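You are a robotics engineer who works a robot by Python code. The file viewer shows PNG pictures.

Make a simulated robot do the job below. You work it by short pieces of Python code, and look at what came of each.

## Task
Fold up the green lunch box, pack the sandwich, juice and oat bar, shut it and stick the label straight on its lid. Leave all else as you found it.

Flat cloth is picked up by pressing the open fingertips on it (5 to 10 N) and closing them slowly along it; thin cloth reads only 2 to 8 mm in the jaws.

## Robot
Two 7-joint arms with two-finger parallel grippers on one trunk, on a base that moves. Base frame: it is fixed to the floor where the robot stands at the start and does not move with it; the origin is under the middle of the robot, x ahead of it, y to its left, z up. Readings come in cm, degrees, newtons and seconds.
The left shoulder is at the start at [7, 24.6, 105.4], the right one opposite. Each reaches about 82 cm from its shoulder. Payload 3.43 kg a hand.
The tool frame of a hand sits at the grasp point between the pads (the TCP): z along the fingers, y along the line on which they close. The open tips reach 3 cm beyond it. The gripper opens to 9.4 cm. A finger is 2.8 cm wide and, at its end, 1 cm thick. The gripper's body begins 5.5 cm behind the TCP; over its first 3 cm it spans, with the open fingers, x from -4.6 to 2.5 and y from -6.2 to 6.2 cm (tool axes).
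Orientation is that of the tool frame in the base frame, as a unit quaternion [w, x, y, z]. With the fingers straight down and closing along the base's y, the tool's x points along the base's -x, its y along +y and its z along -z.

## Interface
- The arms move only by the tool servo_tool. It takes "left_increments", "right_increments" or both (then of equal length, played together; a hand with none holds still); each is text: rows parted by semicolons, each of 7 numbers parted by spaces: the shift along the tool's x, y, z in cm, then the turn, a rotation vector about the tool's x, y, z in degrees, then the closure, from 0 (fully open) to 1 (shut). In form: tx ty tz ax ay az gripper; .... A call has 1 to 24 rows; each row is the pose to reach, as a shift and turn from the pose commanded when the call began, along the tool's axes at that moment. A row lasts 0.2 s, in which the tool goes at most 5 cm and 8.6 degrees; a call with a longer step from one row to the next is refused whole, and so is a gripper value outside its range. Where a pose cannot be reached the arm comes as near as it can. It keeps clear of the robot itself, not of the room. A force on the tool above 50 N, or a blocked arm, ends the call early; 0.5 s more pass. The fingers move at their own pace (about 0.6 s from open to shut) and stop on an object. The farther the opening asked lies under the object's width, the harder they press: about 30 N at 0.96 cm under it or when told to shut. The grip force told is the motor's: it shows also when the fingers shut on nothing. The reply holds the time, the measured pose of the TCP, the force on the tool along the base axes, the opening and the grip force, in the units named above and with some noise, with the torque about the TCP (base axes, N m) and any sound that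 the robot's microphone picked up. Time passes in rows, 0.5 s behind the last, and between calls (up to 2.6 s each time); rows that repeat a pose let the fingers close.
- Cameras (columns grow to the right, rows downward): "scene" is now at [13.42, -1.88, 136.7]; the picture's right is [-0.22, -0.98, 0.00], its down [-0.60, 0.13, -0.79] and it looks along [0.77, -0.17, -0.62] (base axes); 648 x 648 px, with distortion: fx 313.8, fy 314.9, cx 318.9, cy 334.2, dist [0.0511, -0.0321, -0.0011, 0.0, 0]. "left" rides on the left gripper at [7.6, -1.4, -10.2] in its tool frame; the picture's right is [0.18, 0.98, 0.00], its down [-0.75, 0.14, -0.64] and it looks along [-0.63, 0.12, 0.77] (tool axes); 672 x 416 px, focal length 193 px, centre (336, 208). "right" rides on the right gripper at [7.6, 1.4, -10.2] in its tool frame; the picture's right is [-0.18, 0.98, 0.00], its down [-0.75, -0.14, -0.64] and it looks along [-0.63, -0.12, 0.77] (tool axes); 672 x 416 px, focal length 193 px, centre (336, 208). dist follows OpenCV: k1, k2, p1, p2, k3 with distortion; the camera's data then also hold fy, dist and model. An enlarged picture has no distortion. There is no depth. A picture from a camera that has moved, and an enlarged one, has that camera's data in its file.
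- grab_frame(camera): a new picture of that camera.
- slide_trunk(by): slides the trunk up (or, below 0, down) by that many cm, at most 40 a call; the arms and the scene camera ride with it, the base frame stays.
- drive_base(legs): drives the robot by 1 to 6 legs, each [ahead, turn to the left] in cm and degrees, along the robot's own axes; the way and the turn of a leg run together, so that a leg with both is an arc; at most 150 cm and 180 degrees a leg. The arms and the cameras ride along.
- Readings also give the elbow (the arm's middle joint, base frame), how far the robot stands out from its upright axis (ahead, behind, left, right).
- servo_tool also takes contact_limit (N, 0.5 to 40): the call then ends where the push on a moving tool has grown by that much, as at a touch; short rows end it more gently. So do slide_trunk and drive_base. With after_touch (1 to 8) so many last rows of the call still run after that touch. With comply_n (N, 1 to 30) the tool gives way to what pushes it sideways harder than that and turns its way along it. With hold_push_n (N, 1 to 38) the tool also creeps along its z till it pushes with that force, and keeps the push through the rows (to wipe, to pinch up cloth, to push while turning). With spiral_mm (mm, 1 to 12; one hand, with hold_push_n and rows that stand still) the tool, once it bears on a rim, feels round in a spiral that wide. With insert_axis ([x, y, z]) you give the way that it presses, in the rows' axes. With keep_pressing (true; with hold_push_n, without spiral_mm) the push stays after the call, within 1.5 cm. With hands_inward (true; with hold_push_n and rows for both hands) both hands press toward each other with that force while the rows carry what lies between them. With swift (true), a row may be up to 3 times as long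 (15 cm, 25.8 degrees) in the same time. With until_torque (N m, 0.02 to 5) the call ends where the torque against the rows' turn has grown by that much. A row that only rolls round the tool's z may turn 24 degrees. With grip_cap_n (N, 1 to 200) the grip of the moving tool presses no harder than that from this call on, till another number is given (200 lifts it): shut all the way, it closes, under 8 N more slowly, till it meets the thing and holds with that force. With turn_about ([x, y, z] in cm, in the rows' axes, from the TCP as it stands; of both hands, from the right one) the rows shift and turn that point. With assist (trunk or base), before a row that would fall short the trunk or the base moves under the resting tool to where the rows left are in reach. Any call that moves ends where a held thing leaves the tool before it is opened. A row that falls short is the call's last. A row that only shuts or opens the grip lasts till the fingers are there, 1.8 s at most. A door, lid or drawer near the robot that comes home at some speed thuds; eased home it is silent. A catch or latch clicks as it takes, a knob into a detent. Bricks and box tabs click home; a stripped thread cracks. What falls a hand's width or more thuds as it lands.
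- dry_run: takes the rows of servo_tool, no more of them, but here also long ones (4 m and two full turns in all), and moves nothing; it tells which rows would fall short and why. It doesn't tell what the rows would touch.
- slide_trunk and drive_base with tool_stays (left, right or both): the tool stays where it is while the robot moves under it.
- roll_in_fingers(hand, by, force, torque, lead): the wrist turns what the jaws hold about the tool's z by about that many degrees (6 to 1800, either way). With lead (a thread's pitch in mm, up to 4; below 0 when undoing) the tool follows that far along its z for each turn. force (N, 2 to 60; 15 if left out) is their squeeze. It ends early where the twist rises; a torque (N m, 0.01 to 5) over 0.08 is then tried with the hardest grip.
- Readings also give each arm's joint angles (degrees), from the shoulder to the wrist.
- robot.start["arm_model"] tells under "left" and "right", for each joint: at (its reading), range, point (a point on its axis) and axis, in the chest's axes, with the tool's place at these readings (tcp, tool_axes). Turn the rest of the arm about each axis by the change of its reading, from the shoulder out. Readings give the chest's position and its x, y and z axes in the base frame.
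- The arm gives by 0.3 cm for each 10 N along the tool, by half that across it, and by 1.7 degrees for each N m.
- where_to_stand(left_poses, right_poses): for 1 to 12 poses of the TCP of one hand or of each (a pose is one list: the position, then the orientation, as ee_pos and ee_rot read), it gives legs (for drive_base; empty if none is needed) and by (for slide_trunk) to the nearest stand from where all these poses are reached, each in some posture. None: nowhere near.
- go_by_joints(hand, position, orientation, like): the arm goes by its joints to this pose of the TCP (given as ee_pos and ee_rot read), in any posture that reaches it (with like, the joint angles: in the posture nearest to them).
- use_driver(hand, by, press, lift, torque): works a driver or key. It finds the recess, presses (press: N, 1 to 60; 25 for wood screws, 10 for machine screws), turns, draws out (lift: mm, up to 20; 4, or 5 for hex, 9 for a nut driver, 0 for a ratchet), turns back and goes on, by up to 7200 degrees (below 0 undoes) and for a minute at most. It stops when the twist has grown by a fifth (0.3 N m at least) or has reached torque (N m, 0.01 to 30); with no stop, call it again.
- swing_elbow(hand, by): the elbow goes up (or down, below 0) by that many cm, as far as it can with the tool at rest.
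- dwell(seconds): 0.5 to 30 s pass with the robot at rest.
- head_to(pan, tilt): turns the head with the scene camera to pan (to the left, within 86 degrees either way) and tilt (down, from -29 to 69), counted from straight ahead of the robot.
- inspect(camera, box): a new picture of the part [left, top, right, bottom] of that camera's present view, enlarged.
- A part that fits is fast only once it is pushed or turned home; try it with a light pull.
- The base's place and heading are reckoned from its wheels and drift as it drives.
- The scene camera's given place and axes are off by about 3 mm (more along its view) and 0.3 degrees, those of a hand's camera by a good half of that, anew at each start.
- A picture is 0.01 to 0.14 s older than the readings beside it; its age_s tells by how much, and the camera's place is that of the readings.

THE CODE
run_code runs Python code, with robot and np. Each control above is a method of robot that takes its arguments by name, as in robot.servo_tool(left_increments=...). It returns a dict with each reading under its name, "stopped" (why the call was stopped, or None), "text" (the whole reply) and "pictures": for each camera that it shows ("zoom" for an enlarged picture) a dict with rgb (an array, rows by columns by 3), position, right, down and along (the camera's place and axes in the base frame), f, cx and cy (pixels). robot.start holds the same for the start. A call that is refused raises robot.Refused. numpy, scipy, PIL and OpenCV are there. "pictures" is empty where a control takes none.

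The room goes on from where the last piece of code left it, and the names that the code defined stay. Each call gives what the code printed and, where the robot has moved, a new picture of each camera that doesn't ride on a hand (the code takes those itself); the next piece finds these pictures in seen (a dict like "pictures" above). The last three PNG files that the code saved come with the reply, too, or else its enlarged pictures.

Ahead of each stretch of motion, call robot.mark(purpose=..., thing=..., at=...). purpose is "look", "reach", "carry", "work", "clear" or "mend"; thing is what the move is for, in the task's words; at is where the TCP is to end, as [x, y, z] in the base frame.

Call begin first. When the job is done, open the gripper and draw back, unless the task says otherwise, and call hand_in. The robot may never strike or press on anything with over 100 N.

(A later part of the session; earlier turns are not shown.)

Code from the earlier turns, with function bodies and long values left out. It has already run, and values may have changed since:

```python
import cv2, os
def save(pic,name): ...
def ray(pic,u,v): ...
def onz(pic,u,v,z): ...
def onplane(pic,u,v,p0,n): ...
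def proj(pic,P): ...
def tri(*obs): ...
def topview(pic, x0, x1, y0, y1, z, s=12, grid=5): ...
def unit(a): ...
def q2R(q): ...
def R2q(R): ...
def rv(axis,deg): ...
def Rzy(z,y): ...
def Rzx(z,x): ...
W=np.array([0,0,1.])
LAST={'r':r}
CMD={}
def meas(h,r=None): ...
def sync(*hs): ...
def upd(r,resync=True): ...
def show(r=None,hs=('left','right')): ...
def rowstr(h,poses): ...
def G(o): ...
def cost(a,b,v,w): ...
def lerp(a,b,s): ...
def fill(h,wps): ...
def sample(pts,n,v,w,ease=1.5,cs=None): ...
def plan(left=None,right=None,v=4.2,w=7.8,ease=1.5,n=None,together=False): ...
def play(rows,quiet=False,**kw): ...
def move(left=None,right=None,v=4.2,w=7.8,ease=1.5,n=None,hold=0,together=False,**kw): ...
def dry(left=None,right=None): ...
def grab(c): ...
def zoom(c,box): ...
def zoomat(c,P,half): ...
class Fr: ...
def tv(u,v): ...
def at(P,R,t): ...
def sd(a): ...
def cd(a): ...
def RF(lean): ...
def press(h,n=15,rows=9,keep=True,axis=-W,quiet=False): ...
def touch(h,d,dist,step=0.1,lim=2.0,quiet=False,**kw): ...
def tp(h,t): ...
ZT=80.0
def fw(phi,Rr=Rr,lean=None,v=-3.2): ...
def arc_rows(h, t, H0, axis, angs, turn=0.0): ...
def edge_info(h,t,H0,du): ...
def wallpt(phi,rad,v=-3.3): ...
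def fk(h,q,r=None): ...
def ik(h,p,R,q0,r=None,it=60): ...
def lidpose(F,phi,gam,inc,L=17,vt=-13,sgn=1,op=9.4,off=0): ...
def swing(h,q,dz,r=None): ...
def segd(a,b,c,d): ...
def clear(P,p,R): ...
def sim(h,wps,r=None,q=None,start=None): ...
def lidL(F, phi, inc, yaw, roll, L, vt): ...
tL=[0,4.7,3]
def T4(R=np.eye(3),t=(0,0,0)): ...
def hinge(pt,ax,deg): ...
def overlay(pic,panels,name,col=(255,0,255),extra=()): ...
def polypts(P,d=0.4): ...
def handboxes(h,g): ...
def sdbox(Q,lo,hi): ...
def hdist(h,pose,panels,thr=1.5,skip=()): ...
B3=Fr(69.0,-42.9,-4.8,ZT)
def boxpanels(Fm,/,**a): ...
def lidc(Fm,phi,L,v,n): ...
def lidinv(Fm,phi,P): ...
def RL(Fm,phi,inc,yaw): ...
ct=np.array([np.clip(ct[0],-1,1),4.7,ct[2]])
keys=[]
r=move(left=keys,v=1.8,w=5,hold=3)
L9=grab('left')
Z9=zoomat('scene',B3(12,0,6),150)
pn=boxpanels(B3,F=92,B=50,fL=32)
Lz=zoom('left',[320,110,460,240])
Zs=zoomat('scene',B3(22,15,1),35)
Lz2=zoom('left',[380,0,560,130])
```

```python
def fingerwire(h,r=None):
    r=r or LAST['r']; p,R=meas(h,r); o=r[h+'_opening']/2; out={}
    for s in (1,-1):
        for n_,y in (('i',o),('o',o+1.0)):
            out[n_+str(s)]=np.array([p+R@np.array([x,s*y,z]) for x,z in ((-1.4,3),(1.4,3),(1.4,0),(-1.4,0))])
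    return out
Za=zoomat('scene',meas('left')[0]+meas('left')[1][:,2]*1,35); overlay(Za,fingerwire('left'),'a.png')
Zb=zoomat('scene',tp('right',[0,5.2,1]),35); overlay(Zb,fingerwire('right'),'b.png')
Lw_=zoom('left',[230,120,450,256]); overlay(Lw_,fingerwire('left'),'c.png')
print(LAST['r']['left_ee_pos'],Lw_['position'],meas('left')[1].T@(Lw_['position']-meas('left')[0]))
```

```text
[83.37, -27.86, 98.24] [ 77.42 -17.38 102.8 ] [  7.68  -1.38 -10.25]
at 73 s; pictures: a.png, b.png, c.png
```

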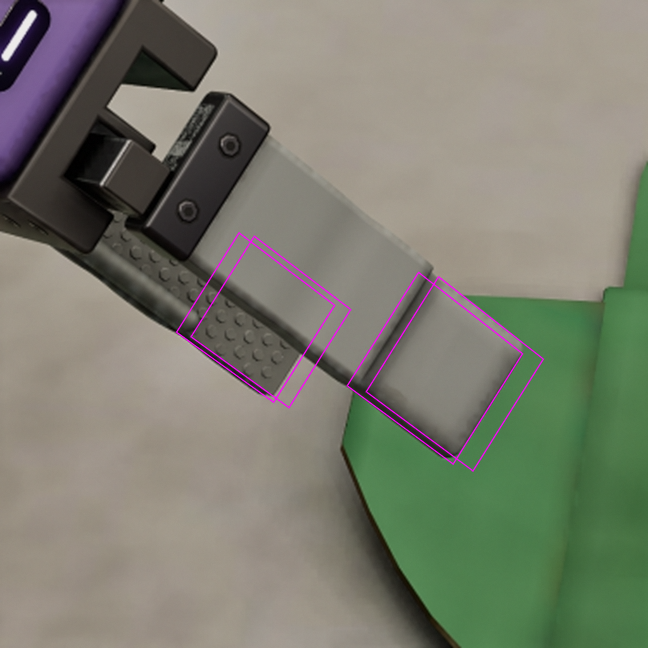

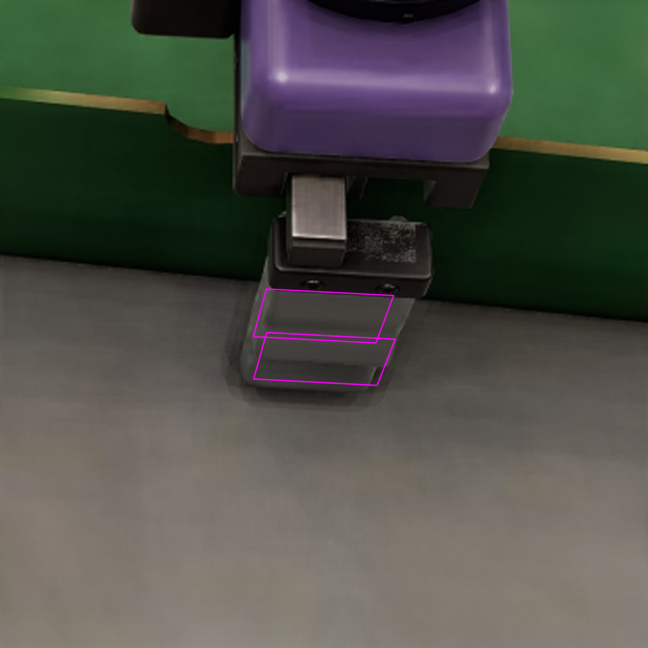

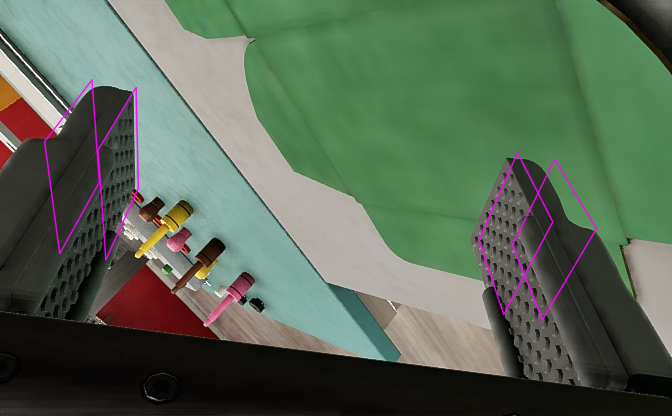

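```python
SB=np.array([0,-0.3,0])   # scene camera bias
def fix(p):
    p=dict(p); p['position']=np.asarray(p['position'])+SB; return p
B3=Fr(69.0,-43.2,-4.8,ZT)
def RLrel(Fm,phi,inc,gam):
    rad=Fm.d(cd(phi),0,sd(phi)); n=Fm.d(-sd(phi),0,cd(phi))
    return Rzy(cd(inc)*(-cd(gam)*Fm.v+sd(gam)*rad)-sd(inc)*n,-n)
for inc,gam in [(22,35),(25,30),(25,35),(25,42),(30,30),(30,38)]:
    R_=RLrel(B3,0,inc,gam)
    for L_,v_ in [(15.5,15.6),(16,15.0),(16.5,14.8)]:
        k=(at(B3(8.5+L_,v_,1.05*cd(inc)+0.12),R_,tL),R_,0)
        q,e,P=ik('left',k[0],k[1],LAST['r']['left_joint angles'])
        print(inc,gam,L_,v_,[hdist('left',k,boxpanels(B3,F=92,fL=dl),thr=0.8) for dl in (22,)],P[5],clear(P,k[0],k[1]),round(e,2))
```

```text
22 35 15.5 15.6 [[(0.04, 'f+', 'fL'), (0.12, 'f+', 'table'), (0.39, 'k+', 'fL')]] [ 84.84 -13.55  93.69] (np.float64(8.9), 'fore', 'cardside') 0.0
22 35 16 15.0 [[(-0.2, 'k+', 'fL'), (-0.14, 'f+', 'fL'), (0.12, 'f+', 'table')]] [ 85.29 -14.19  93.69] (np.float64(9.4), 'fore', 'cardside') 0.0
22 35 16.5 14.8 [[(-0.28, 'k+', 'fL'), (-0.18, 'f+', 'fL'), (0.12, 'f+', 'table')]] [ 85.77 -14.44  93.69] (np.float64(9.5), 'fore', 'cardside') 0.0
25 30 15.5 15.6 [[(0.01, 'f+', 'fL'), (0.12, 'f+', 'table'), (0.47, 'k+', 'fL')]] [ 86.57 -13.42  94.63] (np.float64(8.4), 'fore', 'cardside') 0.01
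25 30 16 15.0 [[(-0.23, 'k+', 'fL'), (-0.17, 'f+', 'fL'), (0.12, 'f+', 'table')]] [ 87.01 -14.06  94.63] (np.float64(9.0), 'fore', 'cardside') 0.01
25 30 16.5 14.8 [[(-0.35, 'k+', 'fL'), (-0.25, 'f+', 'fL'), (0.12, 'f+', 'table')]] [ 87.5  -14.3   94.63] (np.float64(9.1), 'fore', 'cardside') 0.0
25 35 15.5 15.6 [[(-0.07, 'f+', 'fL'), (0.12, 'f+', 'table'), (0.38, 'k+', 'fL')]] [ 85.19 -14.15  94.63] (np.float64(9.5), 'fore', 'cardside') 0.0
25 35 16 15.0 [[(-0.31, 'k+', 'fL'), (-0.21, 'f+', 'fL'), (0.12, 'f+', 'table')]] [ 85.63 -14.79  94.63] (np.float64(10.0), 'fore', 'cardside') 0.0
25 35 16.5 14.8 [[(-0.46, 'k+', 'fL'), (-0.31, 'f+', 'fL'), (0.12, 'f+', 'table')]] [ 86.12 -15.03  94.63] (np.float64(10.1), 'fore', 'cardside') 0.0
25 42 15.5 15.6 [[(-0.18, 'f+', 'fL'), (0.12, 'f+', 'table'), (0.19, 'k+', 'fL')]] [ 83.36 -15.36  94.63] (np.float64(11.3), 'fore', 'cardside') 0.0
25 42 16 15.0 [[(-0.47, 'k+', 'fL'), (-0.31, 'f+', 'fL'), (0.12, 'f+', 'table')]] [ 83.81 -16.    94.63] (np.float64(11.7), 'fore', 'cardside') 0.0
25 42 16.5 14.8 [[(-0.6, 'k+', 'fL'), (-0.38, 'f+', 'fL'), (0.12, 'f+', 'table')]] [ 84.29 -16.24  94.63] (np.float64(11.8), 'fore', 'cardside') 0.0
30 30 15.5 15.6 [[(-0.18, 'f+', 'fL'), (0.12, 'f+', 'table'), (0.38, 'k+', 'fL')]] [ 87.09 -14.55  96.1 ] (np.float64(9.6), 'fore', 'cardside') 0.01
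30 30 16 15.0 [[(-0.37, 'f+', 'fL'), (-0.29, 'k+', 'fL'), (0.12, 'f+', 'table')]] [ 87.54 -15.19  96.11] (np.float64(10.2), 'fore', 'cardside') 0.02
30 30 16.5 14.8 [[(-0.62, 'k+', 'fL'), (-0.39, 'f+', 'fL'), (0.12, 'f+', 'table')]] [ 88.03 -15.43  96.1 ] (np.float64(10.3), 'fore', 'cardside') 0.0
30 38 15.5 15.6 [[(-0.31, 'f+', 'fL'), (0.12, 'f+', 'table'), (0.31, 'k+', 'fL')]] [ 85.07 -15.69  96.1 ] (np.float64(11.3), 'fore', 'cardside') 0.0
30 38 16 15.0 [[(-0.44, 'f+', 'fL'), (-0.35, 'k+', 'fL'), (0.12, 'f+', 'table')]] [ 85.52 -16.33  96.1 ] (np.float64(11.7), 'fore', 'cardside') 0.0
30 38 16.5 14.8 [[(-0.7, 'k+', 'fL'), (-0.5, 'f+', 'fL'), (0.12, 'f+', 'table')]] [ 86.   -16.57  96.1 ] (np.float64(11.8), 'fore', 'cardside') 0.0
at 73 s; pictures: none, as the robot has not moved
```

```python
sync('left'); R_=RLrel(B3,0,22,35)
Lw=[(at(B3(20.6,20.2,5.0),R_,tL),R_,0),(at(B3(21.3,19.4,1.35),R_,tL),R_,0)]
sim('left',Lw)
robot.mark(purpose='mend',thing='green lunch box: lid flap',at=list(at(B3(24.5,14.8,1.5),R_,tL)))
r=move(left=Lw,v=3,quiet=True); e=B3.inv(tp('left',tL))-[21.3,19.4,1.35]; print(e); sync('left')
Lw=[(at(B3(23.4,16.4,1.25),R_,tL),R_,0),(at(B3(24.5,14.7,1.55),R_,tL),R_,0)]
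r=move(left=Lw,v=1.2,hold=1); print(B3.inv(tp('left',tL)))
save(grab('left'),'a.png')
def lk(phi,inc,gam,L,v,n): R_=RLrel(B3,phi,inc,gam); return (at(lidc(B3,phi,L,v,n),R_,tL),R_,0)
robot.mark(purpose='work',thing='green lunch box: fold up the back wall with the lid',at=list(lk(88,2,-45,15.8,13.8,-0.1)[0]))
r=move(left=[lk(15,23,25,16,14.6,1.1)],v=1.5,w=4,hold=3)
L9=grab('left'); Z9=fix(zoomat('scene',B3(18,5,4),110))
pn=boxpanels(B3,F=92,B=15,fL=25); overlay(Z9,pn,'b.png'); overlay(L9,pn,'c.png')
```

```text
left p [ 90.7  -23.91  90.48] err 0.00 q [ 78  39  77  69   1 -32   2] elb [ 53.65   4.33 110.37] wr [81.84 -8.69 97.6 ] (np.float64(8.4), 'hand', 'cardside')
left p [ 91.34 -24.77  86.83] err 0.00 q [ 72  34  80  62   2 -34  -2] elb [ 54.28   2.24 107.88] wr [82.47 -9.54 93.95] (np.float64(7.0), 'fore', 'cardside')
[ 0.06 -0.01 -0.13]
t 77.6 stopped: None ["left joints allow a turn about the tool's z of: [200.0, -190.0]"]
  left p [ 94.08 -29.45  87.09] F [-0.8  5.2  0.6] M [ 0.2   0.01 -0.11] open 9.42 gf 0.0 elb [ 56.77  -2.94 107.63] q [ 74  23  78  50   6 -35  -1]
[24.43 14.98  1.61]
t 79.9 stopped: None ["left joints allow a turn about the tool's z of: [180.0, -210.0]"]
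  left p [ 92.09 -29.56  90.76] F [-0.5  0.9 -2.1] M [ 0.09  0.05 -0.02] open 9.42 gf 0.1 elb [ 56.18  -0.25 107.99] q [ 72  29  84  58   5 -39 -16]
at 80 s; pictures: scene, a.png, b.png, c.png
```

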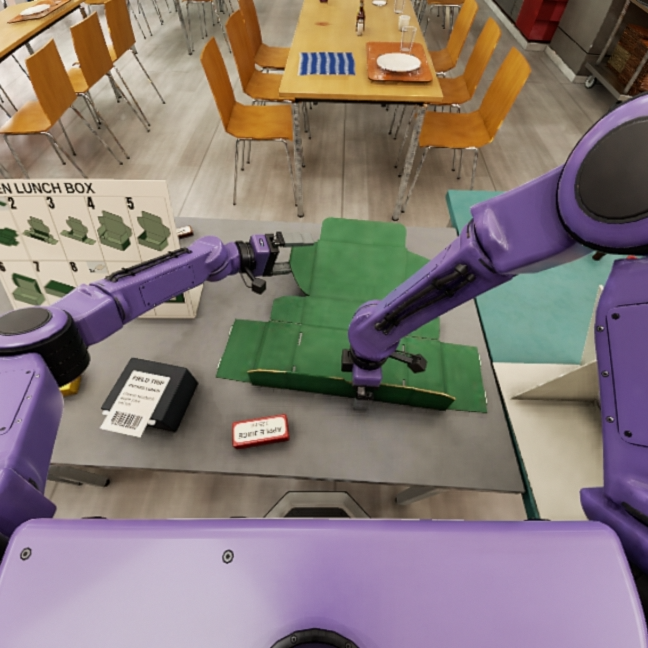

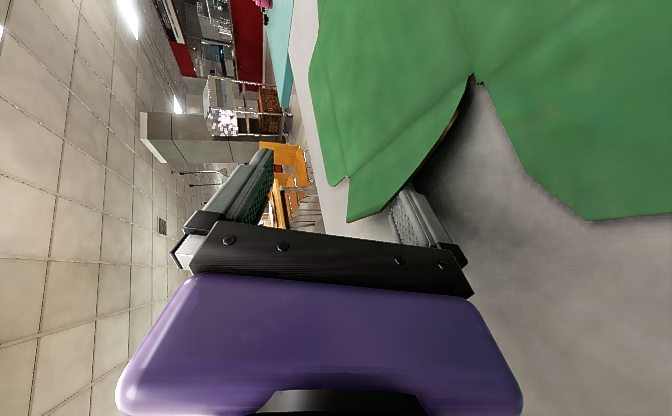

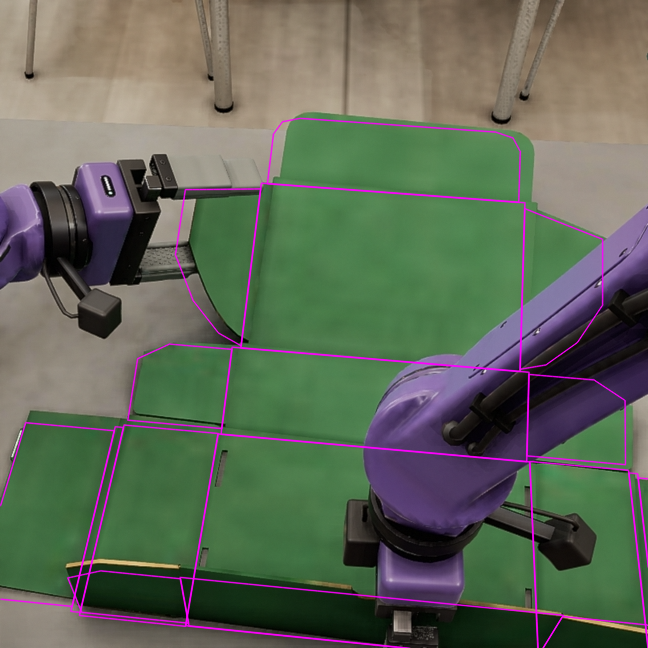

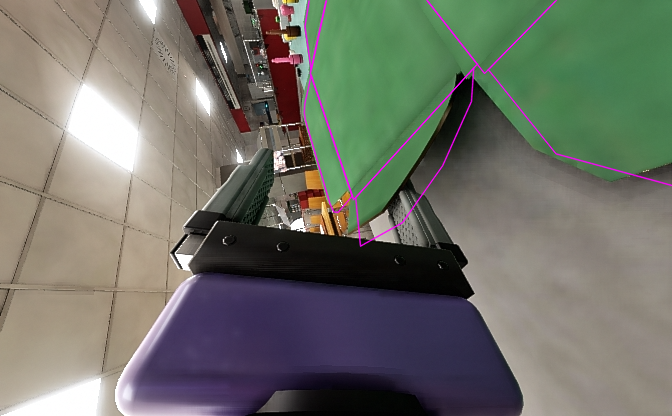

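```python
from scipy.optimize import minimize
def classes(pic):
    im=np.asarray(pic['rgb']).astype(float); r_,g_,b_=im[...,0],im[...,1],im[...,2]; s=im.sum(2)+1
    green=((g_-r_)/s>0.075)&((g_-b_)/s>0.07)
    tan=((r_-b_)/s>0.17)&((g_-b_)/s>0.08)
    bg=(np.abs(r_-g_)/s<0.06)&((r_-b_)/s>0.005)&((r_-b_)/s<0.11)&(s>130)&((g_-r_)/s<0.01)
    return (green|tan),bg
def silhouette(pic,panels,thick=0.15):
    h,w=pic['rgb'].shape[:2]; m=np.zeros((h,w),np.uint8)
    for n,P in panels.items():
        nn=unit(np.cross(P[1]-P[0],P[2]-P[1])); Q=np.concatenate([P+nn*thick,P-nn*thick])
        if ((Q-pic['position'])@pic['along']).min()<1: continue
        uv=cv2.convexHull(proj(pic,Q).astype(np.float32))[:,0]
        cv2.fillConvexPoly(m,np.round(uv*16).astype(np.int32),255,cv2.LINE_AA,4)
    return m/255.
def fitbox(pics,Fm,ang,free=(),pose=True,ignore=None):
    if isinstance(pics,dict): pics=[pics]
    cl=[classes(p) for p in pics]
    def unpack(x):
        k=3 if pose else 0
        F_=Fr(Fm.o[0]+x[0],Fm.o[1]+x[1],Fm.ang+2*x[2],ZT) if pose else Fm
        a=dict(ang)
        for i,n in enumerate(free): a[n]=a.get(n,0)+5*x[k+i]
        return F_,a
    def f(x):
        F_,a=unpack(x); pn=boxpanels(F_,**a); e=0
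        for p,(gm,bg) in zip(pics,cl):
            m=silhouette(p,pn); e+=((1-m)*gm).sum()+(m*bg).sum()
        return e
    n=(3 if pose else 0)+len(free); x=np.zeros(n)
    for sc in (1,0.4): x=minimize(f,x,method='Nelder-Mead',options=dict(initial_simplex=np.vstack([x,x+sc*np.eye(n)]),maxfev=120*n,xatol=0.01,fatol=1)).x
    F_,a=unpack(x); print('fit',F_.o[:2],round(F_.ang,2),{k:round(float(v),1) for k,v in a.items()},round(f(x)),round(f(np.zeros(n))))
    return F_,a
Z9=fix(zoomat('scene',B3(10,0,4),150))
B4,a4=fitbox(Z9,B3,dict(F=92,B=15,fL=25),free=('F','B','lid','fL'))
overlay(Z9,boxpanels(B4,**a4),'a.png'); overlay(L9,boxpanels(B4,**a4),'b.png')
print(lidinv(B4,a4['B'],tp('left',tL)))
```

```text
fit [ 69.27 -43.35] -6.6 {'F': 95.8, 'B': 14.6, 'fL': 30.7, 'lid': 0.8} 4857 10122
[15.28 15.55  1.58]
at 80 s; pictures: a.png, b.png
```

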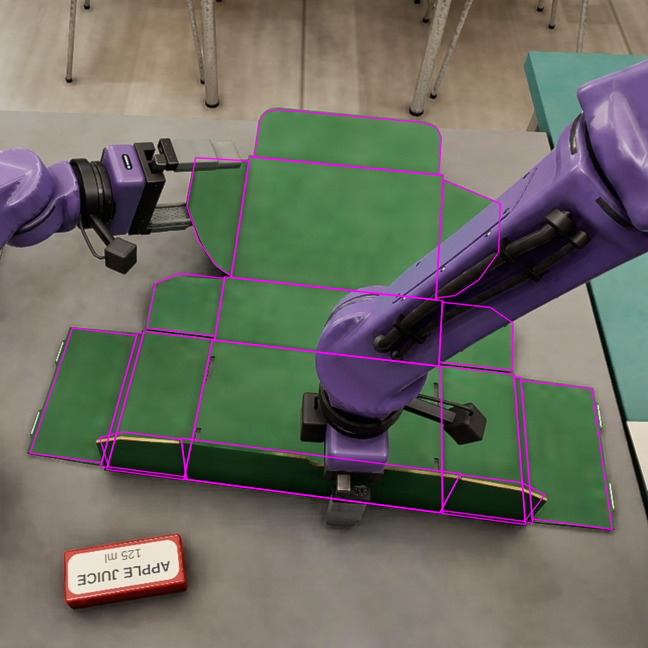

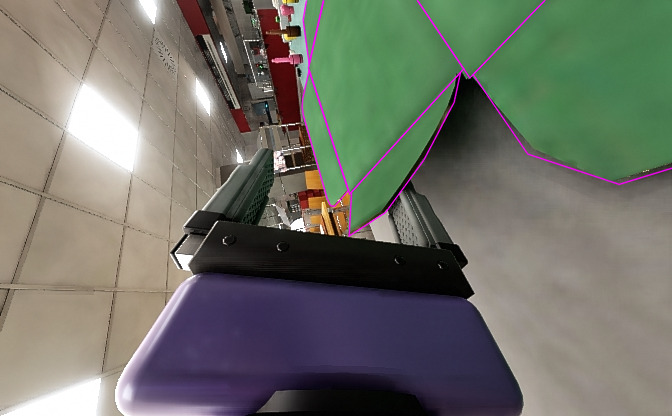

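```python
def lk(phi,inc,gam,L=15.3,v=15.5,n=1.55): R_=RLrel(B4,phi,inc,gam); return (at(lidc(B4,phi,L,v,n),R_,tL),R_,0)
sync('left')
KS=[(22,24,18),(30,24,8),(40,22,-4),(50,20,-15),(60,16,-26),(70,12,-35),(80,8,-42),(90,3,-45)]
keys=[lk(*k) for k in KS]
for k,kk in zip(keys,KS): print(kk,hdist('left',k,boxpanels(B4,F=95,B=kk[0],fL=25)),hdist('right',(*meas('right'),0),boxpanels(B4,B=kk[0],lid=10),thr=3,skip=('base','F'))[2:])
sim('left',keys)
r=move(left=keys,v=2.2,w=6,hold=3); show(r,('right',))
Z9=fix(zoomat('scene',B4(5,0,10),170))
B5,a5=fitbox(Z9,B4,dict(F=95,B=87,fL=30,lid=5),free=('B','lid','fL'))
overlay(Z9,boxpanels(B5,**a5),'a.png'); overlay(grab('left'),boxpanels(B5,**a5),'b.png'); overlay(grab('right'),boxpanels(B5,**a5),'c.png')
```

```text
(22, 24, 18) [(-0.04, 'f+', 'fL'), (0.58, 'k+', 'fL')] []
(30, 24, 8) [(0.06, 'f+', 'fL'), (0.59, 'k+', 'fL')] []
(40, 22, -4) [(0.1, 'f+', 'fL'), (0.58, 'k+', 'fL')] []
(50, 20, -15) [(0.01, 'f+', 'fL'), (0.27, 'k+', 'fL')] []
(60, 16, -26) [(-0.05, 'f+', 'fL'), (0.3, 'k+', 'fL')] []
(70, 12, -35) [(-0.09, 'f+', 'fL'), (0.33, 'k+', 'fL')] []
(80, 8, -42) [(-0.13, 'f+', 'fL'), (0.39, 'k+', 'fL')] []
(90, 3, -45) [(-0.12, 'f+', 'fL'), (0.58, 'k+', 'fL')] []
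left p [ 90.81 -29.44  92.34] err 0.00 q [ 73  30  85  58   4 -48 -19] elb [ 55.64   0.25 108.36] wr [ 84.89 -12.14  97.49] (np.float64(8.6), 'fore', 'cardside')
left p [ 89.14 -29.22  93.86] err 0.00 q [ 75  31  86  59   2 -55 -24] elb [ 55.57   0.88 109.19] wr [ 85.2  -11.45  99.34] (np.float64(8.5), 'fore', 'cardside')
left p [ 86.82 -28.75  95.42] err 0.00 q [ 77  33  86  62  -1 -64 -30] elb [ 55.34   1.8  110.23] wr [ 85.23 -10.87 101.65] (np.float64(8.5), 'fore', 'cardside')
left p [ 84.28 -28.3   96.61] err 0.00 q [ 80  37  86  68  -6 -67 -35] elb [ 54.76   3.29 111.7 ] wr [ 84.27 -10.94 104.32] (np.float64(9.4), 'fore', 'cardside')
left p [ 81.67 -27.74  97.45] err 0.00 q [ 84  40  84  74 -12 -70 -39] elb [ 54.15   4.56 113.26] wr [ 83.04 -11.37 107.  ] (np.float64(11.4), 'fore', 'cardside')
left p [ 78.94 -27.25  97.9 ] err 0.02 q [ 87  44  83  83 -20 -69 -42] elb [ 53.04   6.22 114.73] wr [ 80.64 -12.1  109.25] (np.float64(14.0), 'cam', 'cardside')
left p [ 76.12 -26.8   97.89] err 0.00 q [ 90  48  81  94 -29 -65 -44] elb [ 51.52   7.99 115.9 ] wr [ 77.32 -12.86 110.75] (np.float64(15.3), 'cam', 'cardside')
left p [ 73.36 -26.26  97.39] err 0.00 q [ 91  53  80 103 -36 -61 -47] elb [ 49.65   9.78 116.09] wr [ 73.92 -12.82 110.81] (np.float64(16.7), 'cam', 'cardside')
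t 84.4 stopped: None ["left joints allow a turn about the tool's z of: [140.0, -290.0]"]
  left p [ 73.37 -26.18  97.11] F [1.5 1.8 0.9] M [ 0.   -0.05  0.15] open 9.42 gf 0.1 elb [ 49.61   9.98 115.52] q [ 90  54  81 103 -37 -61 -47]
t 84.4 stopped: None ["left joints allow a turn about the tool's z of: [140.0, -290.0]"]
  right p [ 63.68 -45.23  83.26] F [-1.  -2.1 17.5] M [-0.09 -0.87 -0.21] open 9.35 gf 0.0 elb [ 55.79 -58.33 132.  ] q [129  -2  25 116 -42 -28 -14]
fit [ 69.28 -43.37] -6.6 {'F': 95.0, 'B': 81.3, 'fL': 54.7, 'lid': 4.0} 5492 13073
at 84 s; pictures: scene, a.png, b.png, c.png
```

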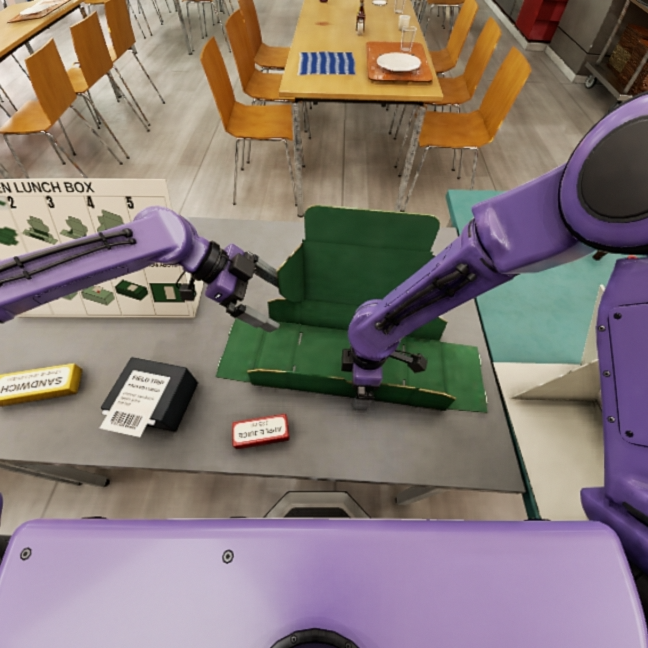

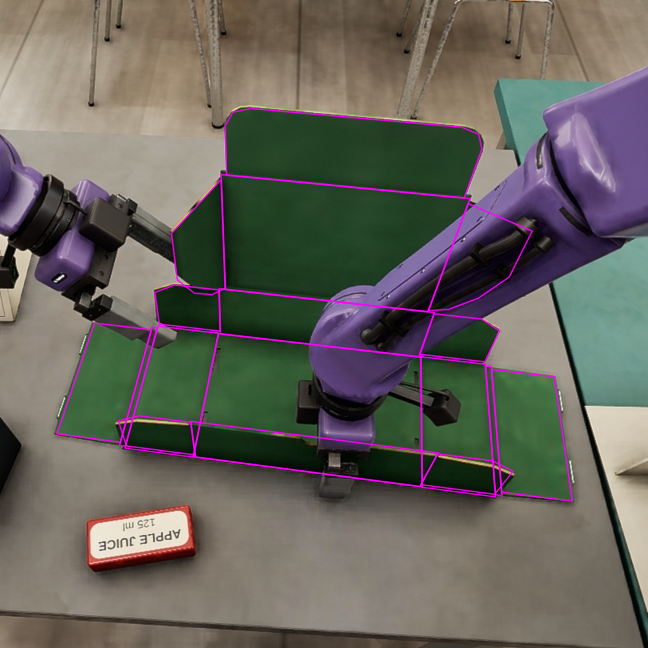

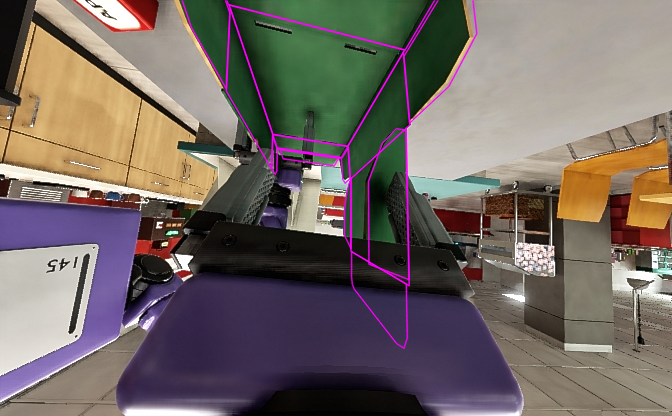

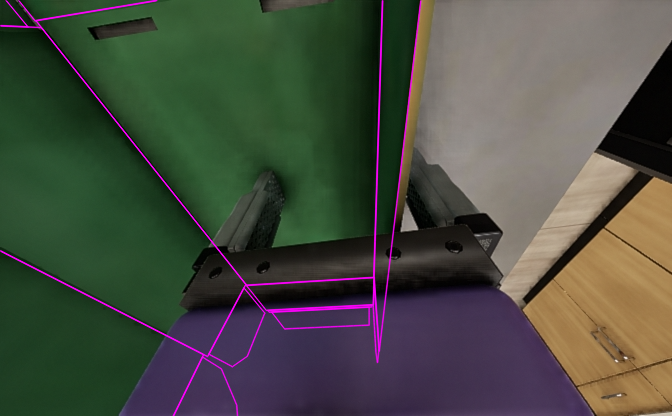

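```python
B4=B5; sync()
keys=[lk(80,8,-42),lk(70,14,-33),lk(60,20,-24),lk(52,26,-16,n=1.4),lk(44,32,-10,n=1.2)]
print(B4.inv(CMD['right'][0]),B4.inv(tp('right',[0,4.7,3])))
Rh=Rzx(-W,-B4.v)
Rw=[(B4(-4.4,-5,4.8),Rh,0),(B4(-4.4,-23.2,4.8),Rh,0),(B4(-3.6,-24.6,4.8),Rh,0),(B4(0,-24.8,4.4),Rh,0),(B4(0,-24.8,3.8),Rh,0)]
for k in Rw: print(hdist('right',k,boxpanels(B4,F=95,B=50),thr=1.0))
sim('right',Rw); sim('left',keys)
print(hdist('right',Rw[-1],boxpanels(B4,F=95,B=137,lid=6),thr=2.0))
```

```text
[-5.35 -2.5   3.26] [-10.04  -2.86   0.27]
[(0.74, 'f+', 'F')]
[]
[]
[]
[(0.65, 'f+', 'iR'), (0.65, 'f-', 'iR'), (0.8, 'f+', 'table'), (0.8, 'f-', 'table')]
right p [ 64.33 -47.83  84.8 ] err 0.00 q [132   2  23 118 -41 -28 -14] elb [ 54.96 -60.62 133.39] wr [ 64.33 -47.82 103.8 ] (np.float64(20.8), 'upper', 'nbtop')
right p [ 62.24 -65.91  84.8 ] err 0.00 q [141  25  -1 127 -55 -24 -34] elb [ 50.75 -73.27 134.47] wr [ 62.24 -65.89 103.8 ] (np.float64(8.8), 'cam', 'nbgus')
right p [ 62.87 -67.39  84.8 ] err 0.00 q [141  28  -2 125 -55 -27 -36] elb [ 50.22 -74.72 134.02] wr [ 62.88 -67.38 103.8 ] (np.float64(7.6), 'cam', 'nbgus')
right p [ 66.43 -68.    84.4 ] err 0.00 q [137  31   2 117 -50 -33 -40] elb [ 51.02 -75.89 132.17] wr [ 66.43 -67.99 103.4 ] (np.float64(7.9), 'cam', 'nbgus')
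right p [ 66.43 -68.    83.8 ] err 0.01 q [136  31   2 117 -51 -32 -39] elb [ 51.41 -75.76 131.81] wr [ 66.43 -67.99 102.8 ] (np.float64(8.4), 'cam', 'nbgus')
left p [ 76.13 -26.82  97.89] err 0.00 q [ 90  48  82  94 -29 -66 -43] elb [ 51.48   8.01 115.53] wr [ 77.33 -12.88 110.75] (np.float64(16.1), 'cam', 'cardside')
left p [ 78.82 -27.37  97.77] err 0.00 q [ 86  45  84  86 -22 -65 -43] elb [ 52.43   6.89 114.15] wr [ 79.73 -11.91 108.78] (np.float64(15.0), 'cam', 'cardside')
left p [ 81.46 -28.06  97.32] err 0.02 q [ 83  42  85  80 -17 -62 -39] elb [ 53.27   5.72 113.04] wr [ 81.36 -11.61 106.85] (np.float64(14.3), 'fore', 'cardside')
left p [ 83.61 -28.8   96.62] err 0.00 q [ 82  41  84  78 -16 -55 -34] elb [ 53.79   4.95 112.51] wr [ 81.86 -12.07 105.45] (np.float64(13.5), 'fore', 'cardside')
left p [ 85.77 -29.62  95.66] err 0.00 q [ 84  37  81  74 -17 -49 -27] elb [ 54.75   3.62 112.81] wr [ 82.65 -13.28 104.84] (np.float64(13.4), 'fore', 'cardside')
[(0.65, 'f+', 'iR'), (0.65, 'f-', 'iR'), (0.8, 'f+', 'table'), (0.8, 'f-', 'table'), (1.3, 'lump', 'fR')]
at 84 s; pictures: none, as the robot has not moved
```

```python
robot.mark(purpose='work',thing='green lunch box: ease the lid back',at=list(keys[-1][0]))
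r=move(left=keys,v=2.6,w=7,hold=0)
Rw=[(B4(-4.7,-4,5.0),Rh,0),(B4(-4.5,-23.4,4.8),Rh,0),(B4(-3.4,-25.2,4.7),Rh,0),(B4(0,-25.3,4.2),Rh,0),(B4(0,-25.3,3.7),Rh,0)]
robot.mark(purpose='work',thing='green lunch box: hold the right wing',at=list(B4(0,-25.3,3.3)))
r=move(right=Rw,v=3.5,quiet=True)
r=press('right',26,rows=6); show(r,('left',))
Z9=fix(zoomat('scene',B4(5,0,8),170))
B5,a5=fitbox(Z9,B4,dict(F=95,B=48,fL=30,lid=0),free=('B','lid','fL','F'))
overlay(Z9,boxpanels(B5,**a5),'a.png'); overlay(grab('left'),boxpanels(B5,**a5),'b.png'); overlay(grab('right'),boxpanels(B5,**a5),'c.png')
```

```text
t 87.6 stopped: None ["left joints allow a turn about the tool's z of: [170.0, -240.0]"]
  left p [ 85.77 -30.    95.68] F [ 0.3  2.1 -0.1] M [ 0.07 -0.01  0.05] open 9.42 gf 0.0 elb [ 55.13   3.35 112.57] q [ 83  37  82  75 -17 -49 -26]
t 91.6 stopped: None ["right joints allow a turn about the tool's z of: [300.0, -150.0]"]
  right p [ 66.06 -68.42  83.32] F [-5.8 -2.  26.7] M [-0.17 -0.65 -0.01] open 9.25 gf 0.0 elb [ 52.02 -76.08 131.4 ] q [134  31   2 116 -52 -31 -40]
t 91.6 stopped: None ["right joints allow a turn about the tool's z of: [300.0, -150.0]"]
  left p [ 85.61 -30.    95.68] F [ 0.3 -0.1  0. ] M [-0.02  0.02 -0.01] open 9.42 gf 0.0 elb [ 54.95   3.38 112.64] q [ 83  37  82  74 -17 -49 -27]
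fit [ 69.52 -44.05] -5.61 {'F': 97.1, 'B': 43.0, 'fL': 44.9, 'lid': -1.4} 5791 10497
at 92 s; pictures: scene, a.png, b.png, c.png
```

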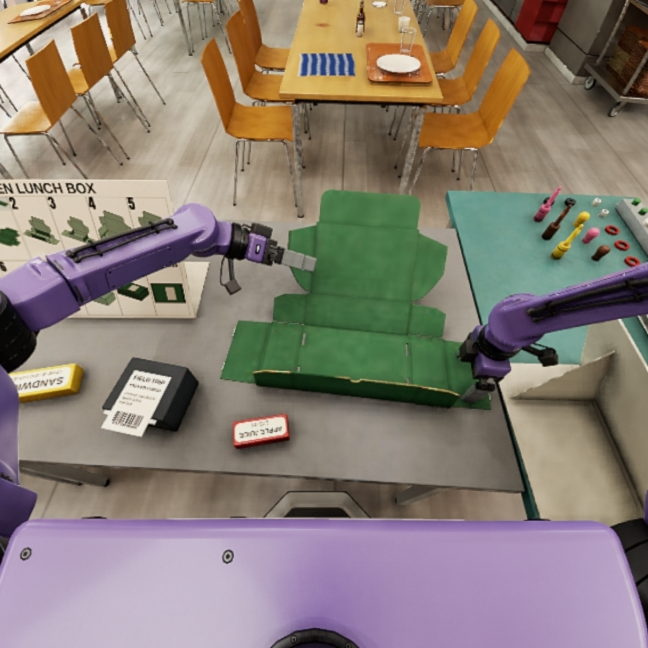

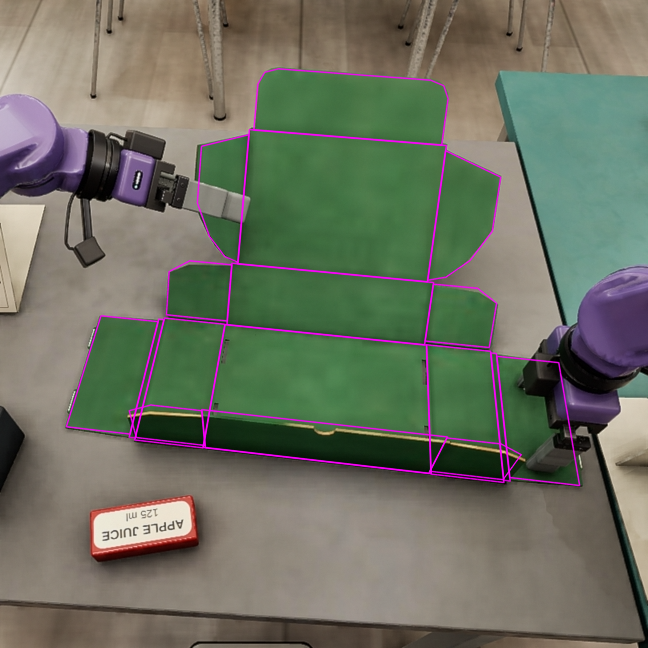

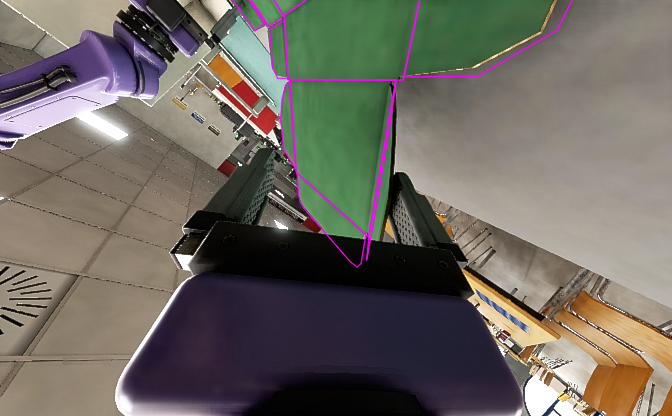

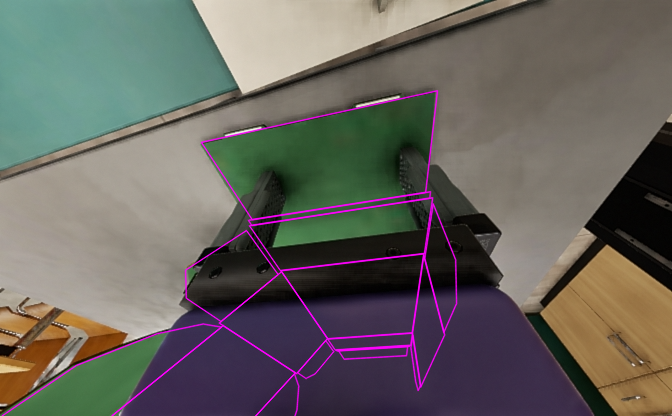

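```python
B4=B5; sync('left'); tR=[0,-1,3]
def rk(phi,inc,gam,L=15.0,v=11.0,n=-0.3,g=1): R_=RLrel(B4,phi,inc,gam); return (at(lidc(B4,phi,L,v,n),R_,tR),R_,g)
p,R=CMD['left']; print(lidinv(B4,42,tp('left',tL)))
K1=(p-4.8*R[:,2]+0.6*R[:,1],R,0.12)
K2=rk(42,32,-10,L=15.8,v=19.4,n=3.4)
K3=rk(42,30,-8,n=-0.7,v=10.8)
KS=[(52,24,-16),(64,16,-24),(76,8,-32),(90,-2,-38),(104,-10,-38),(118,-20,-36),(128,-27,-34),(135,-32,-32)]
keys=[rk(*k,v=10.8) for k in KS]
pn=boxpanels(B4,F=96,B=43,fL=43,lid=-1)
for a,b in [((p,R,0),K1),(K1,K2),(K2,K3)]:
    for s in (0.33,0.66,1): print(hdist('left',lerp(a,b,s),pn,thr=1.0))
for k,kk in zip(keys,KS): print(kk,hdist('left',k,boxpanels(B4,F=96,B=kk[0],fL=42)))
q_=sim('left',[K1,K2,K3]+keys)
```

```text
[15.17 15.39  1.86]
[]
[]
[]
[]
[]
[]
[]
[(0.72, 'f-', 'fL'), (0.88, 'k-', 'fL')]
[(-0.0, 'k-', 'fL'), (0.06, 'f-', 'fL'), (0.06, 'f-', 'lid'), (0.14, 'body', 'fL'), (0.86, 'lump', 'fL')]
(52, 24, -16) [(-0.33, 'f-', 'fL'), (-0.33, 'f-', 'lid'), (-0.18, 'k-', 'fL'), (0.02, 'body', 'fL'), (0.59, 'lump', 'fL'), (0.66, 'f+', 'fL'), (0.66, 'f+', 'lid'), (1.2, 'k+', 'fL')]
(64, 16, -24) [(-0.26, 'body', 'fL'), (-0.21, 'f-', 'fL'), (-0.21, 'f-', 'lid'), (0.03, 'k-', 'fL'), (0.38, 'lump', 'fL'), (0.8, 'f+', 'fL'), (0.8, 'f+', 'lid'), (1.34, 'k+', 'fL')]
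(76, 8, -32) [(-0.54, 'body', 'fL'), (-0.04, 'f-', 'fL'), (-0.04, 'f-', 'lid'), (0.14, 'k-', 'fL'), (0.84, 'lump', 'fL'), (1.0, 'f+', 'fL'), (1.0, 'f+', 'lid'), (1.11, 'k-', 'lid'), (1.42, 'k+', 'fL'), (1.46, 'k+', 'lid')]
(90, -2, -38) [(0.08, 'body', 'fL'), (0.25, 'f-', 'lid'), (0.26, 'f-', 'fL'), (0.44, 'k-', 'fL'), (0.8, 'k-', 'lid'), (1.3, 'f+', 'lid'), (1.31, 'f+', 'fL')]
(104, -10, -38) [(0.25, 'f-', 'lid'), (0.29, 'f-', 'fL'), (0.81, 'k-', 'fL'), (0.89, 'k-', 'lid'), (1.19, 'body', 'fL'), (1.29, 'f+', 'lid'), (1.33, 'f+', 'fL')]
(118, -20, -36) [(0.25, 'f-', 'lid'), (0.32, 'f-', 'fL'), (1.24, 'f+', 'lid'), (1.29, 'k-', 'fL'), (1.29, 'k-', 'lid'), (1.34, 'f+', 'fL')]
(128, -27, -34) [(0.26, 'f-', 'lid'), (0.35, 'f-', 'fL'), (1.19, 'f+', 'lid'), (1.36, 'f+', 'fL')]
(135, -32, -32) [(0.26, 'f-', 'lid'), (0.38, 'f-', 'fL'), (1.15, 'f+', 'lid'), (1.38, 'f+', 'fL')]
left p [ 85.27 -25.6   97.65] err 0.00 q [ 84  43  82  76 -15 -54 -26] elb [ 53.05   5.93 113.71] wr [ 82.21  -9.19 106.74] (np.float64(12.6), 'hand', 'cardside')
left p [ 89.49 -23.47  94.16] err 0.01 q [ 80  34  84  57 -10 -64 -28] elb [ 55.23   2.23 111.65] wr [ 86.4   -7.22 103.51] (np.float64(7.0), 'hand', 'cardside')
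left p [ 90.79 -32.2   90.43] err 0.00 q [ 75  19  86  44  -9 -60 -32] elb [ 57.44  -4.84 108.75] wr [ 87.75 -15.53  99.01] (np.float64(7.2), 'fore', 'cardside')
left p [ 89.05 -32.07  92.66] err 0.02 q [ 76  22  87  49 -10 -65 -40] elb [ 57.24  -3.39 109.58] wr [ 87.55 -15.14 101.17] (np.float64(10.8), 'fore', 'cardside')
left p [ 86.81 -31.99  94.6 ] err 0.02 q [ 78  25  88  54 -12 -70 -47] elb [ 56.97  -1.95 110.57] wr [ 87.   -15.23 103.55] (np.float64(11.1), 'fore', 'cardside')
left p [ 84.14 -31.98  96.09] err 0.00 q [ 81  29  87  63 -17 -71 -51] elb [ 56.54  -0.19 112.14] wr [ 85.56 -16.08 106.4 ] (np.float64(12.4), 'fore', 'cardside')
left p [ 80.66 -31.94  96.97] err 0.00 q [ 84  33  86  75 -23 -70 -55] elb [ 55.63   2.01 113.54] wr [ 82.79 -17.12 108.66] (np.float64(15.0), 'fore', 'cardside')
left p [ 76.97 -31.72  96.8 ] err 0.00 q [ 84  40  86  87 -30 -65 -62] elb [ 53.85   4.84 113.54] wr [ 78.83 -17.09 108.78] (np.float64(16.4), 'cam', 'cardside')
left p [ 73.53 -31.58  95.74] err 0.00 q [ 82  44  87  95 -35 -63 -70] elb [ 52.54   6.45 113.04] wr [ 75.76 -17.28 108.06] (np.float64(17.5), 'cam', 'cardside')
left p [ 71.26 -31.52  94.52] err 0.00 q [ 81  46  87 100 -40 -61 -75] elb [ 51.77   7.28 112.67] wr [ 73.61 -17.65 107.29] (np.float64(18.5), 'cam', 'cardside')
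left p [ 69.82 -31.51  93.45] err 0.02 q [ 80  47  86 103 -43 -60 -79] elb [ 51.38   7.65 112.37] wr [ 72.25 -18.02 106.62] (np.float64(19.3), 'cam', 'cardside')
at 92 s; pictures: none, as the robot has not moved
```

```python
K1=(p-4.6*R[:,2]+0.6*R[:,1],RLrel(B4,42,33,-4),0.12)
K2=rk(42,35,2,L=15.6,v=19.0,n=3.6)
K3=rk(42,26,0,n=-0.8,v=11.4)
KS=[(52,20,-6),(64,12,-12),(76,4,-20),(90,-5,-28),(104,-13,-33),(118,-21,-35),(128,-27,-34),(135,-32,-32)]
keys=[rk(*k,v=11.3) for k in KS]
bad=0
for a,b in [((p,R,0),K1),(K1,K2),(K2,K3)]:
    for s in (0.33,0.66,1): print(hdist('left',lerp(a,b,s),pn,thr=1.0))
for k,kk in zip(keys,KS): print(kk,[x for x in hdist('left',k,boxpanels(B4,F=96,B=kk[0],fL=42),thr=0.9) if x[1][0]!='f'])
q_=sim('left',[K1,K2,K3]+keys[:5])
```

```text
[]
[]
[]
[]
[]
[]
[]
[(0.99, 'f-', 'fL')]
[(0.6, 'f-', 'fL'), (0.6, 'f-', 'lid'), (0.83, 'k-', 'fL')]
(52, 20, -6) [(0.52, 'k-', 'fL')]
(64, 12, -12) [(0.83, 'k-', 'fL')]
(76, 4, -20) []
(90, -5, -28) []
(104, -13, -33) []
(118, -21, -35) []
(128, -27, -34) []
(135, -32, -32) []
left p [ 85.3  -25.77  97.56] err 0.00 q [ 84  45  82  80 -16 -46 -24] elb [ 52.33   6.79 113.56] wr [ 80.79  -9.35 105.98] (np.float64(13.3), 'fore', 'cardside')
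left p [ 88.59 -23.79  93.86] err 0.00 q [ 77  41  85  71 -12 -45 -30] elb [ 52.9    5.45 110.82] wr [ 82.46  -7.55 101.59] (np.float64(9.2), 'hand', 'cardside')
left p [ 90.75 -31.53  89.9 ] err 0.02 q [ 69  20  92  44  -4 -60 -37] elb [ 56.54  -4.1  106.63] wr [ 86.86 -13.98  96.09] (np.float64(8.2), 'fore', 'cardside')
left p [ 88.95 -31.44  92.1 ] err 0.00 q [ 70  23  94  48  -4 -66 -44] elb [ 56.25  -2.87 106.9 ] wr [ 86.74 -13.38  97.56] (np.float64(8.8), 'fore', 'cardside')
left p [ 86.8  -31.3   93.93] err 0.00 q [ 70  25  97  50  -4 -74 -52] elb [ 56.06  -2.04 107.25] wr [ 86.74 -13.03  99.13] (np.float64(8.8), 'fore', 'cardside')
left p [ 84.28 -31.25  95.46] err 0.00 q [ 72  27  96  56  -7 -79 -57] elb [ 55.96  -0.74 108.58] wr [ 86.31 -13.55 102.06] (np.float64(9.3), 'fore', 'cardside')
left p [ 80.88 -31.23  96.51] err 0.00 q [ 76  32  94  68 -15 -78 -61] elb [ 55.27   1.62 110.29] wr [ 84.18 -14.76 105.39] (np.float64(11.3), 'fore', 'cardside')
left p [ 77.22 -31.18  96.6 ] err 0.00 q [ 78  39  92  82 -25 -73 -65] elb [ 53.91   4.27 111.46] wr [ 80.45 -15.89 107.42] (np.float64(14.8), 'fore', 'cardside')
at 92 s; pictures: none, as the robot has not moved
```

```python
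robot.mark(purpose='reach',thing='green lunch box: lid',at=list(K3[0]))
r=move(left=[K1,(K2[0],K2[1],1)],v=2.2,hold=1,quiet=True)
r=move(left=[K3],v=2.6)
keys=[rk(*k,v=11.3) for k in KS[:-1]]+[rk(133,-30,-33,v=11.3)]
robot.mark(purpose='work',thing='green lunch box: crease the back wall',at=list(keys[-1][0]))
r=move(left=keys,v=2.4,w=6.5,hold=2); show(r,('right',))
Z9=fix(zoomat('scene',B4(0,0,8),170)); L9=grab('left')
B5,a5=fitbox(Z9,B4,dict(F=96,B=130,fL=42,lid=6),free=('B','lid'))
overlay(Z9,boxpanels(B5,**a5),'a.png'); overlay(L9,boxpanels(B5,**a5),'b.png'); overlay(grab('right'),boxpanels(B5,**a5),'c.png')
```

```text
t 96.0 stopped: None ["left joints allow a turn about the tool's z of: [150.0, -220.0]"]
  left p [ 90.62 -31.35  89.9 ] F [ 0.3 -0.1 -0.4] M [-0.02 -0.02  0.  ] open 0.0 gf 22.3 elb [ 57.14  -3.68 106.95] q [ 70  21  91  45  -4 -59 -36]
t 99.9 stopped: None ["left joints allow a turn about the tool's z of: [110.0, -320.0]"]
  left p [ 70.28 -30.91  93.96] F [-0.5  0.   0.4] M [ 0.   -0.01 -0.01] open 0.0 gf 23.0 elb [ 51.38   8.12 111.37] q [ 77  48  90 104 -44 -63 -75]
t 99.9 stopped: None ["left joints allow a turn about the tool's z of: [110.0, -320.0]"]
  right p [ 66.07 -68.42  83.32] F [-5.2 -2.  27.3] M [-0.15 -0.64 -0.06] open 9.26 gf 0.1 elb [ 51.74 -76.23 131.25] q [135  32   2 116 -51 -31 -40]
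fit [ 69.54 -44.03] -5.52 {'F': 96.0, 'B': 133.2, 'fL': 42.0, 'lid': 6.6} 60006 60053
at 100 s; pictures: scene, a.png, b.png, c.png
```

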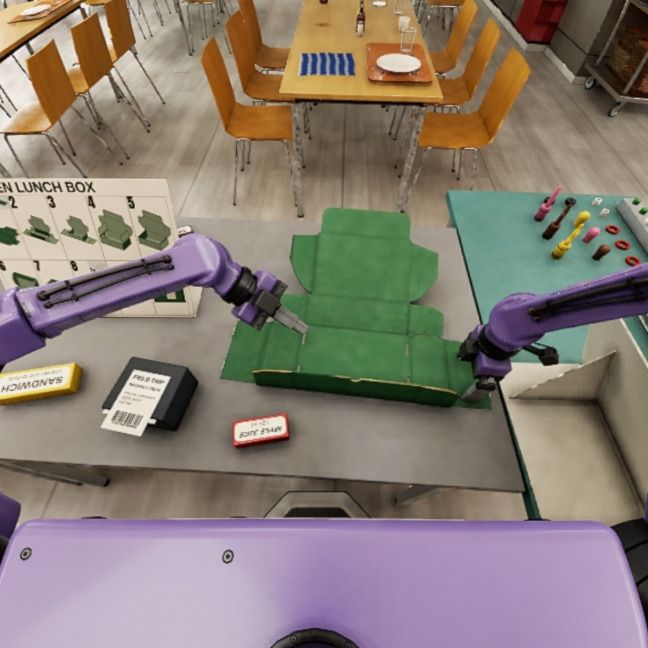

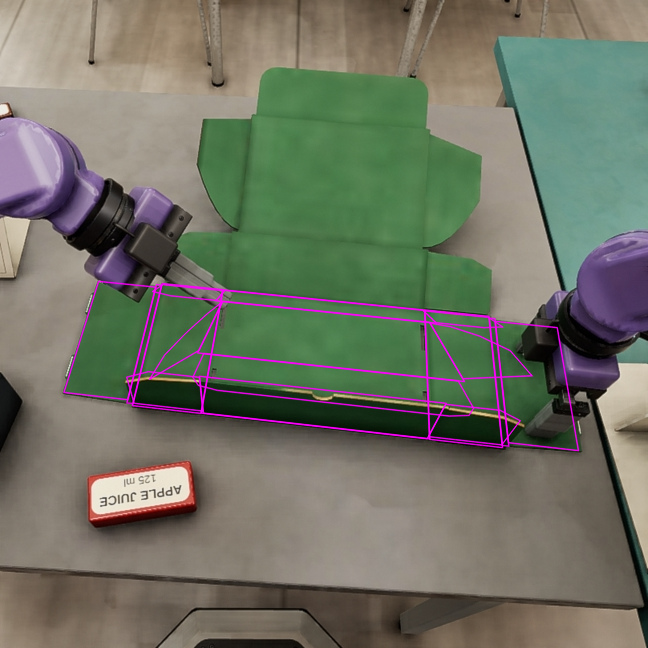

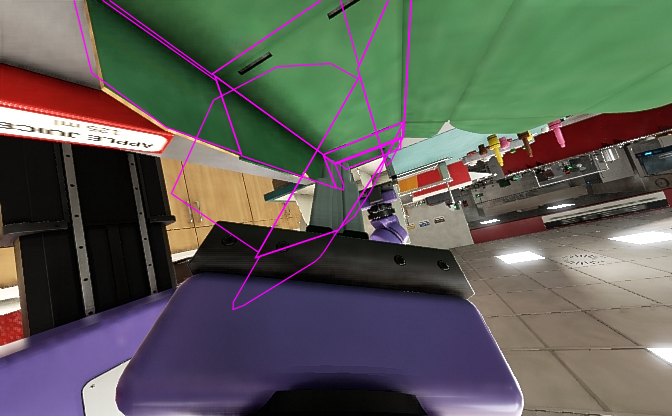

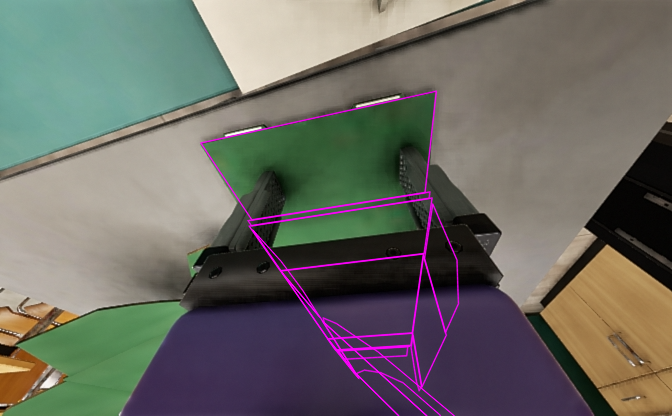

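```python
B5,a5=fitbox(Z9,B4,dict(F=96,B=22,fL=25,lid=0),free=('B','lid','fL','F','tuck'))
overlay(Z9,boxpanels(B5,**a5),'a.png'); overlay(L9,boxpanels(B5,**a5),'b.png'); overlay(grab('right'),boxpanels(B5,**a5),'c.png')
```

```text
fit [ 69.5  -44.06] -5.6 {'F': 94.2, 'B': 22.2, 'fL': 36.6, 'lid': 0.8, 'tuck': -0.1} 5732 6423
at 100 s; pictures: a.png, b.png, c.png
```

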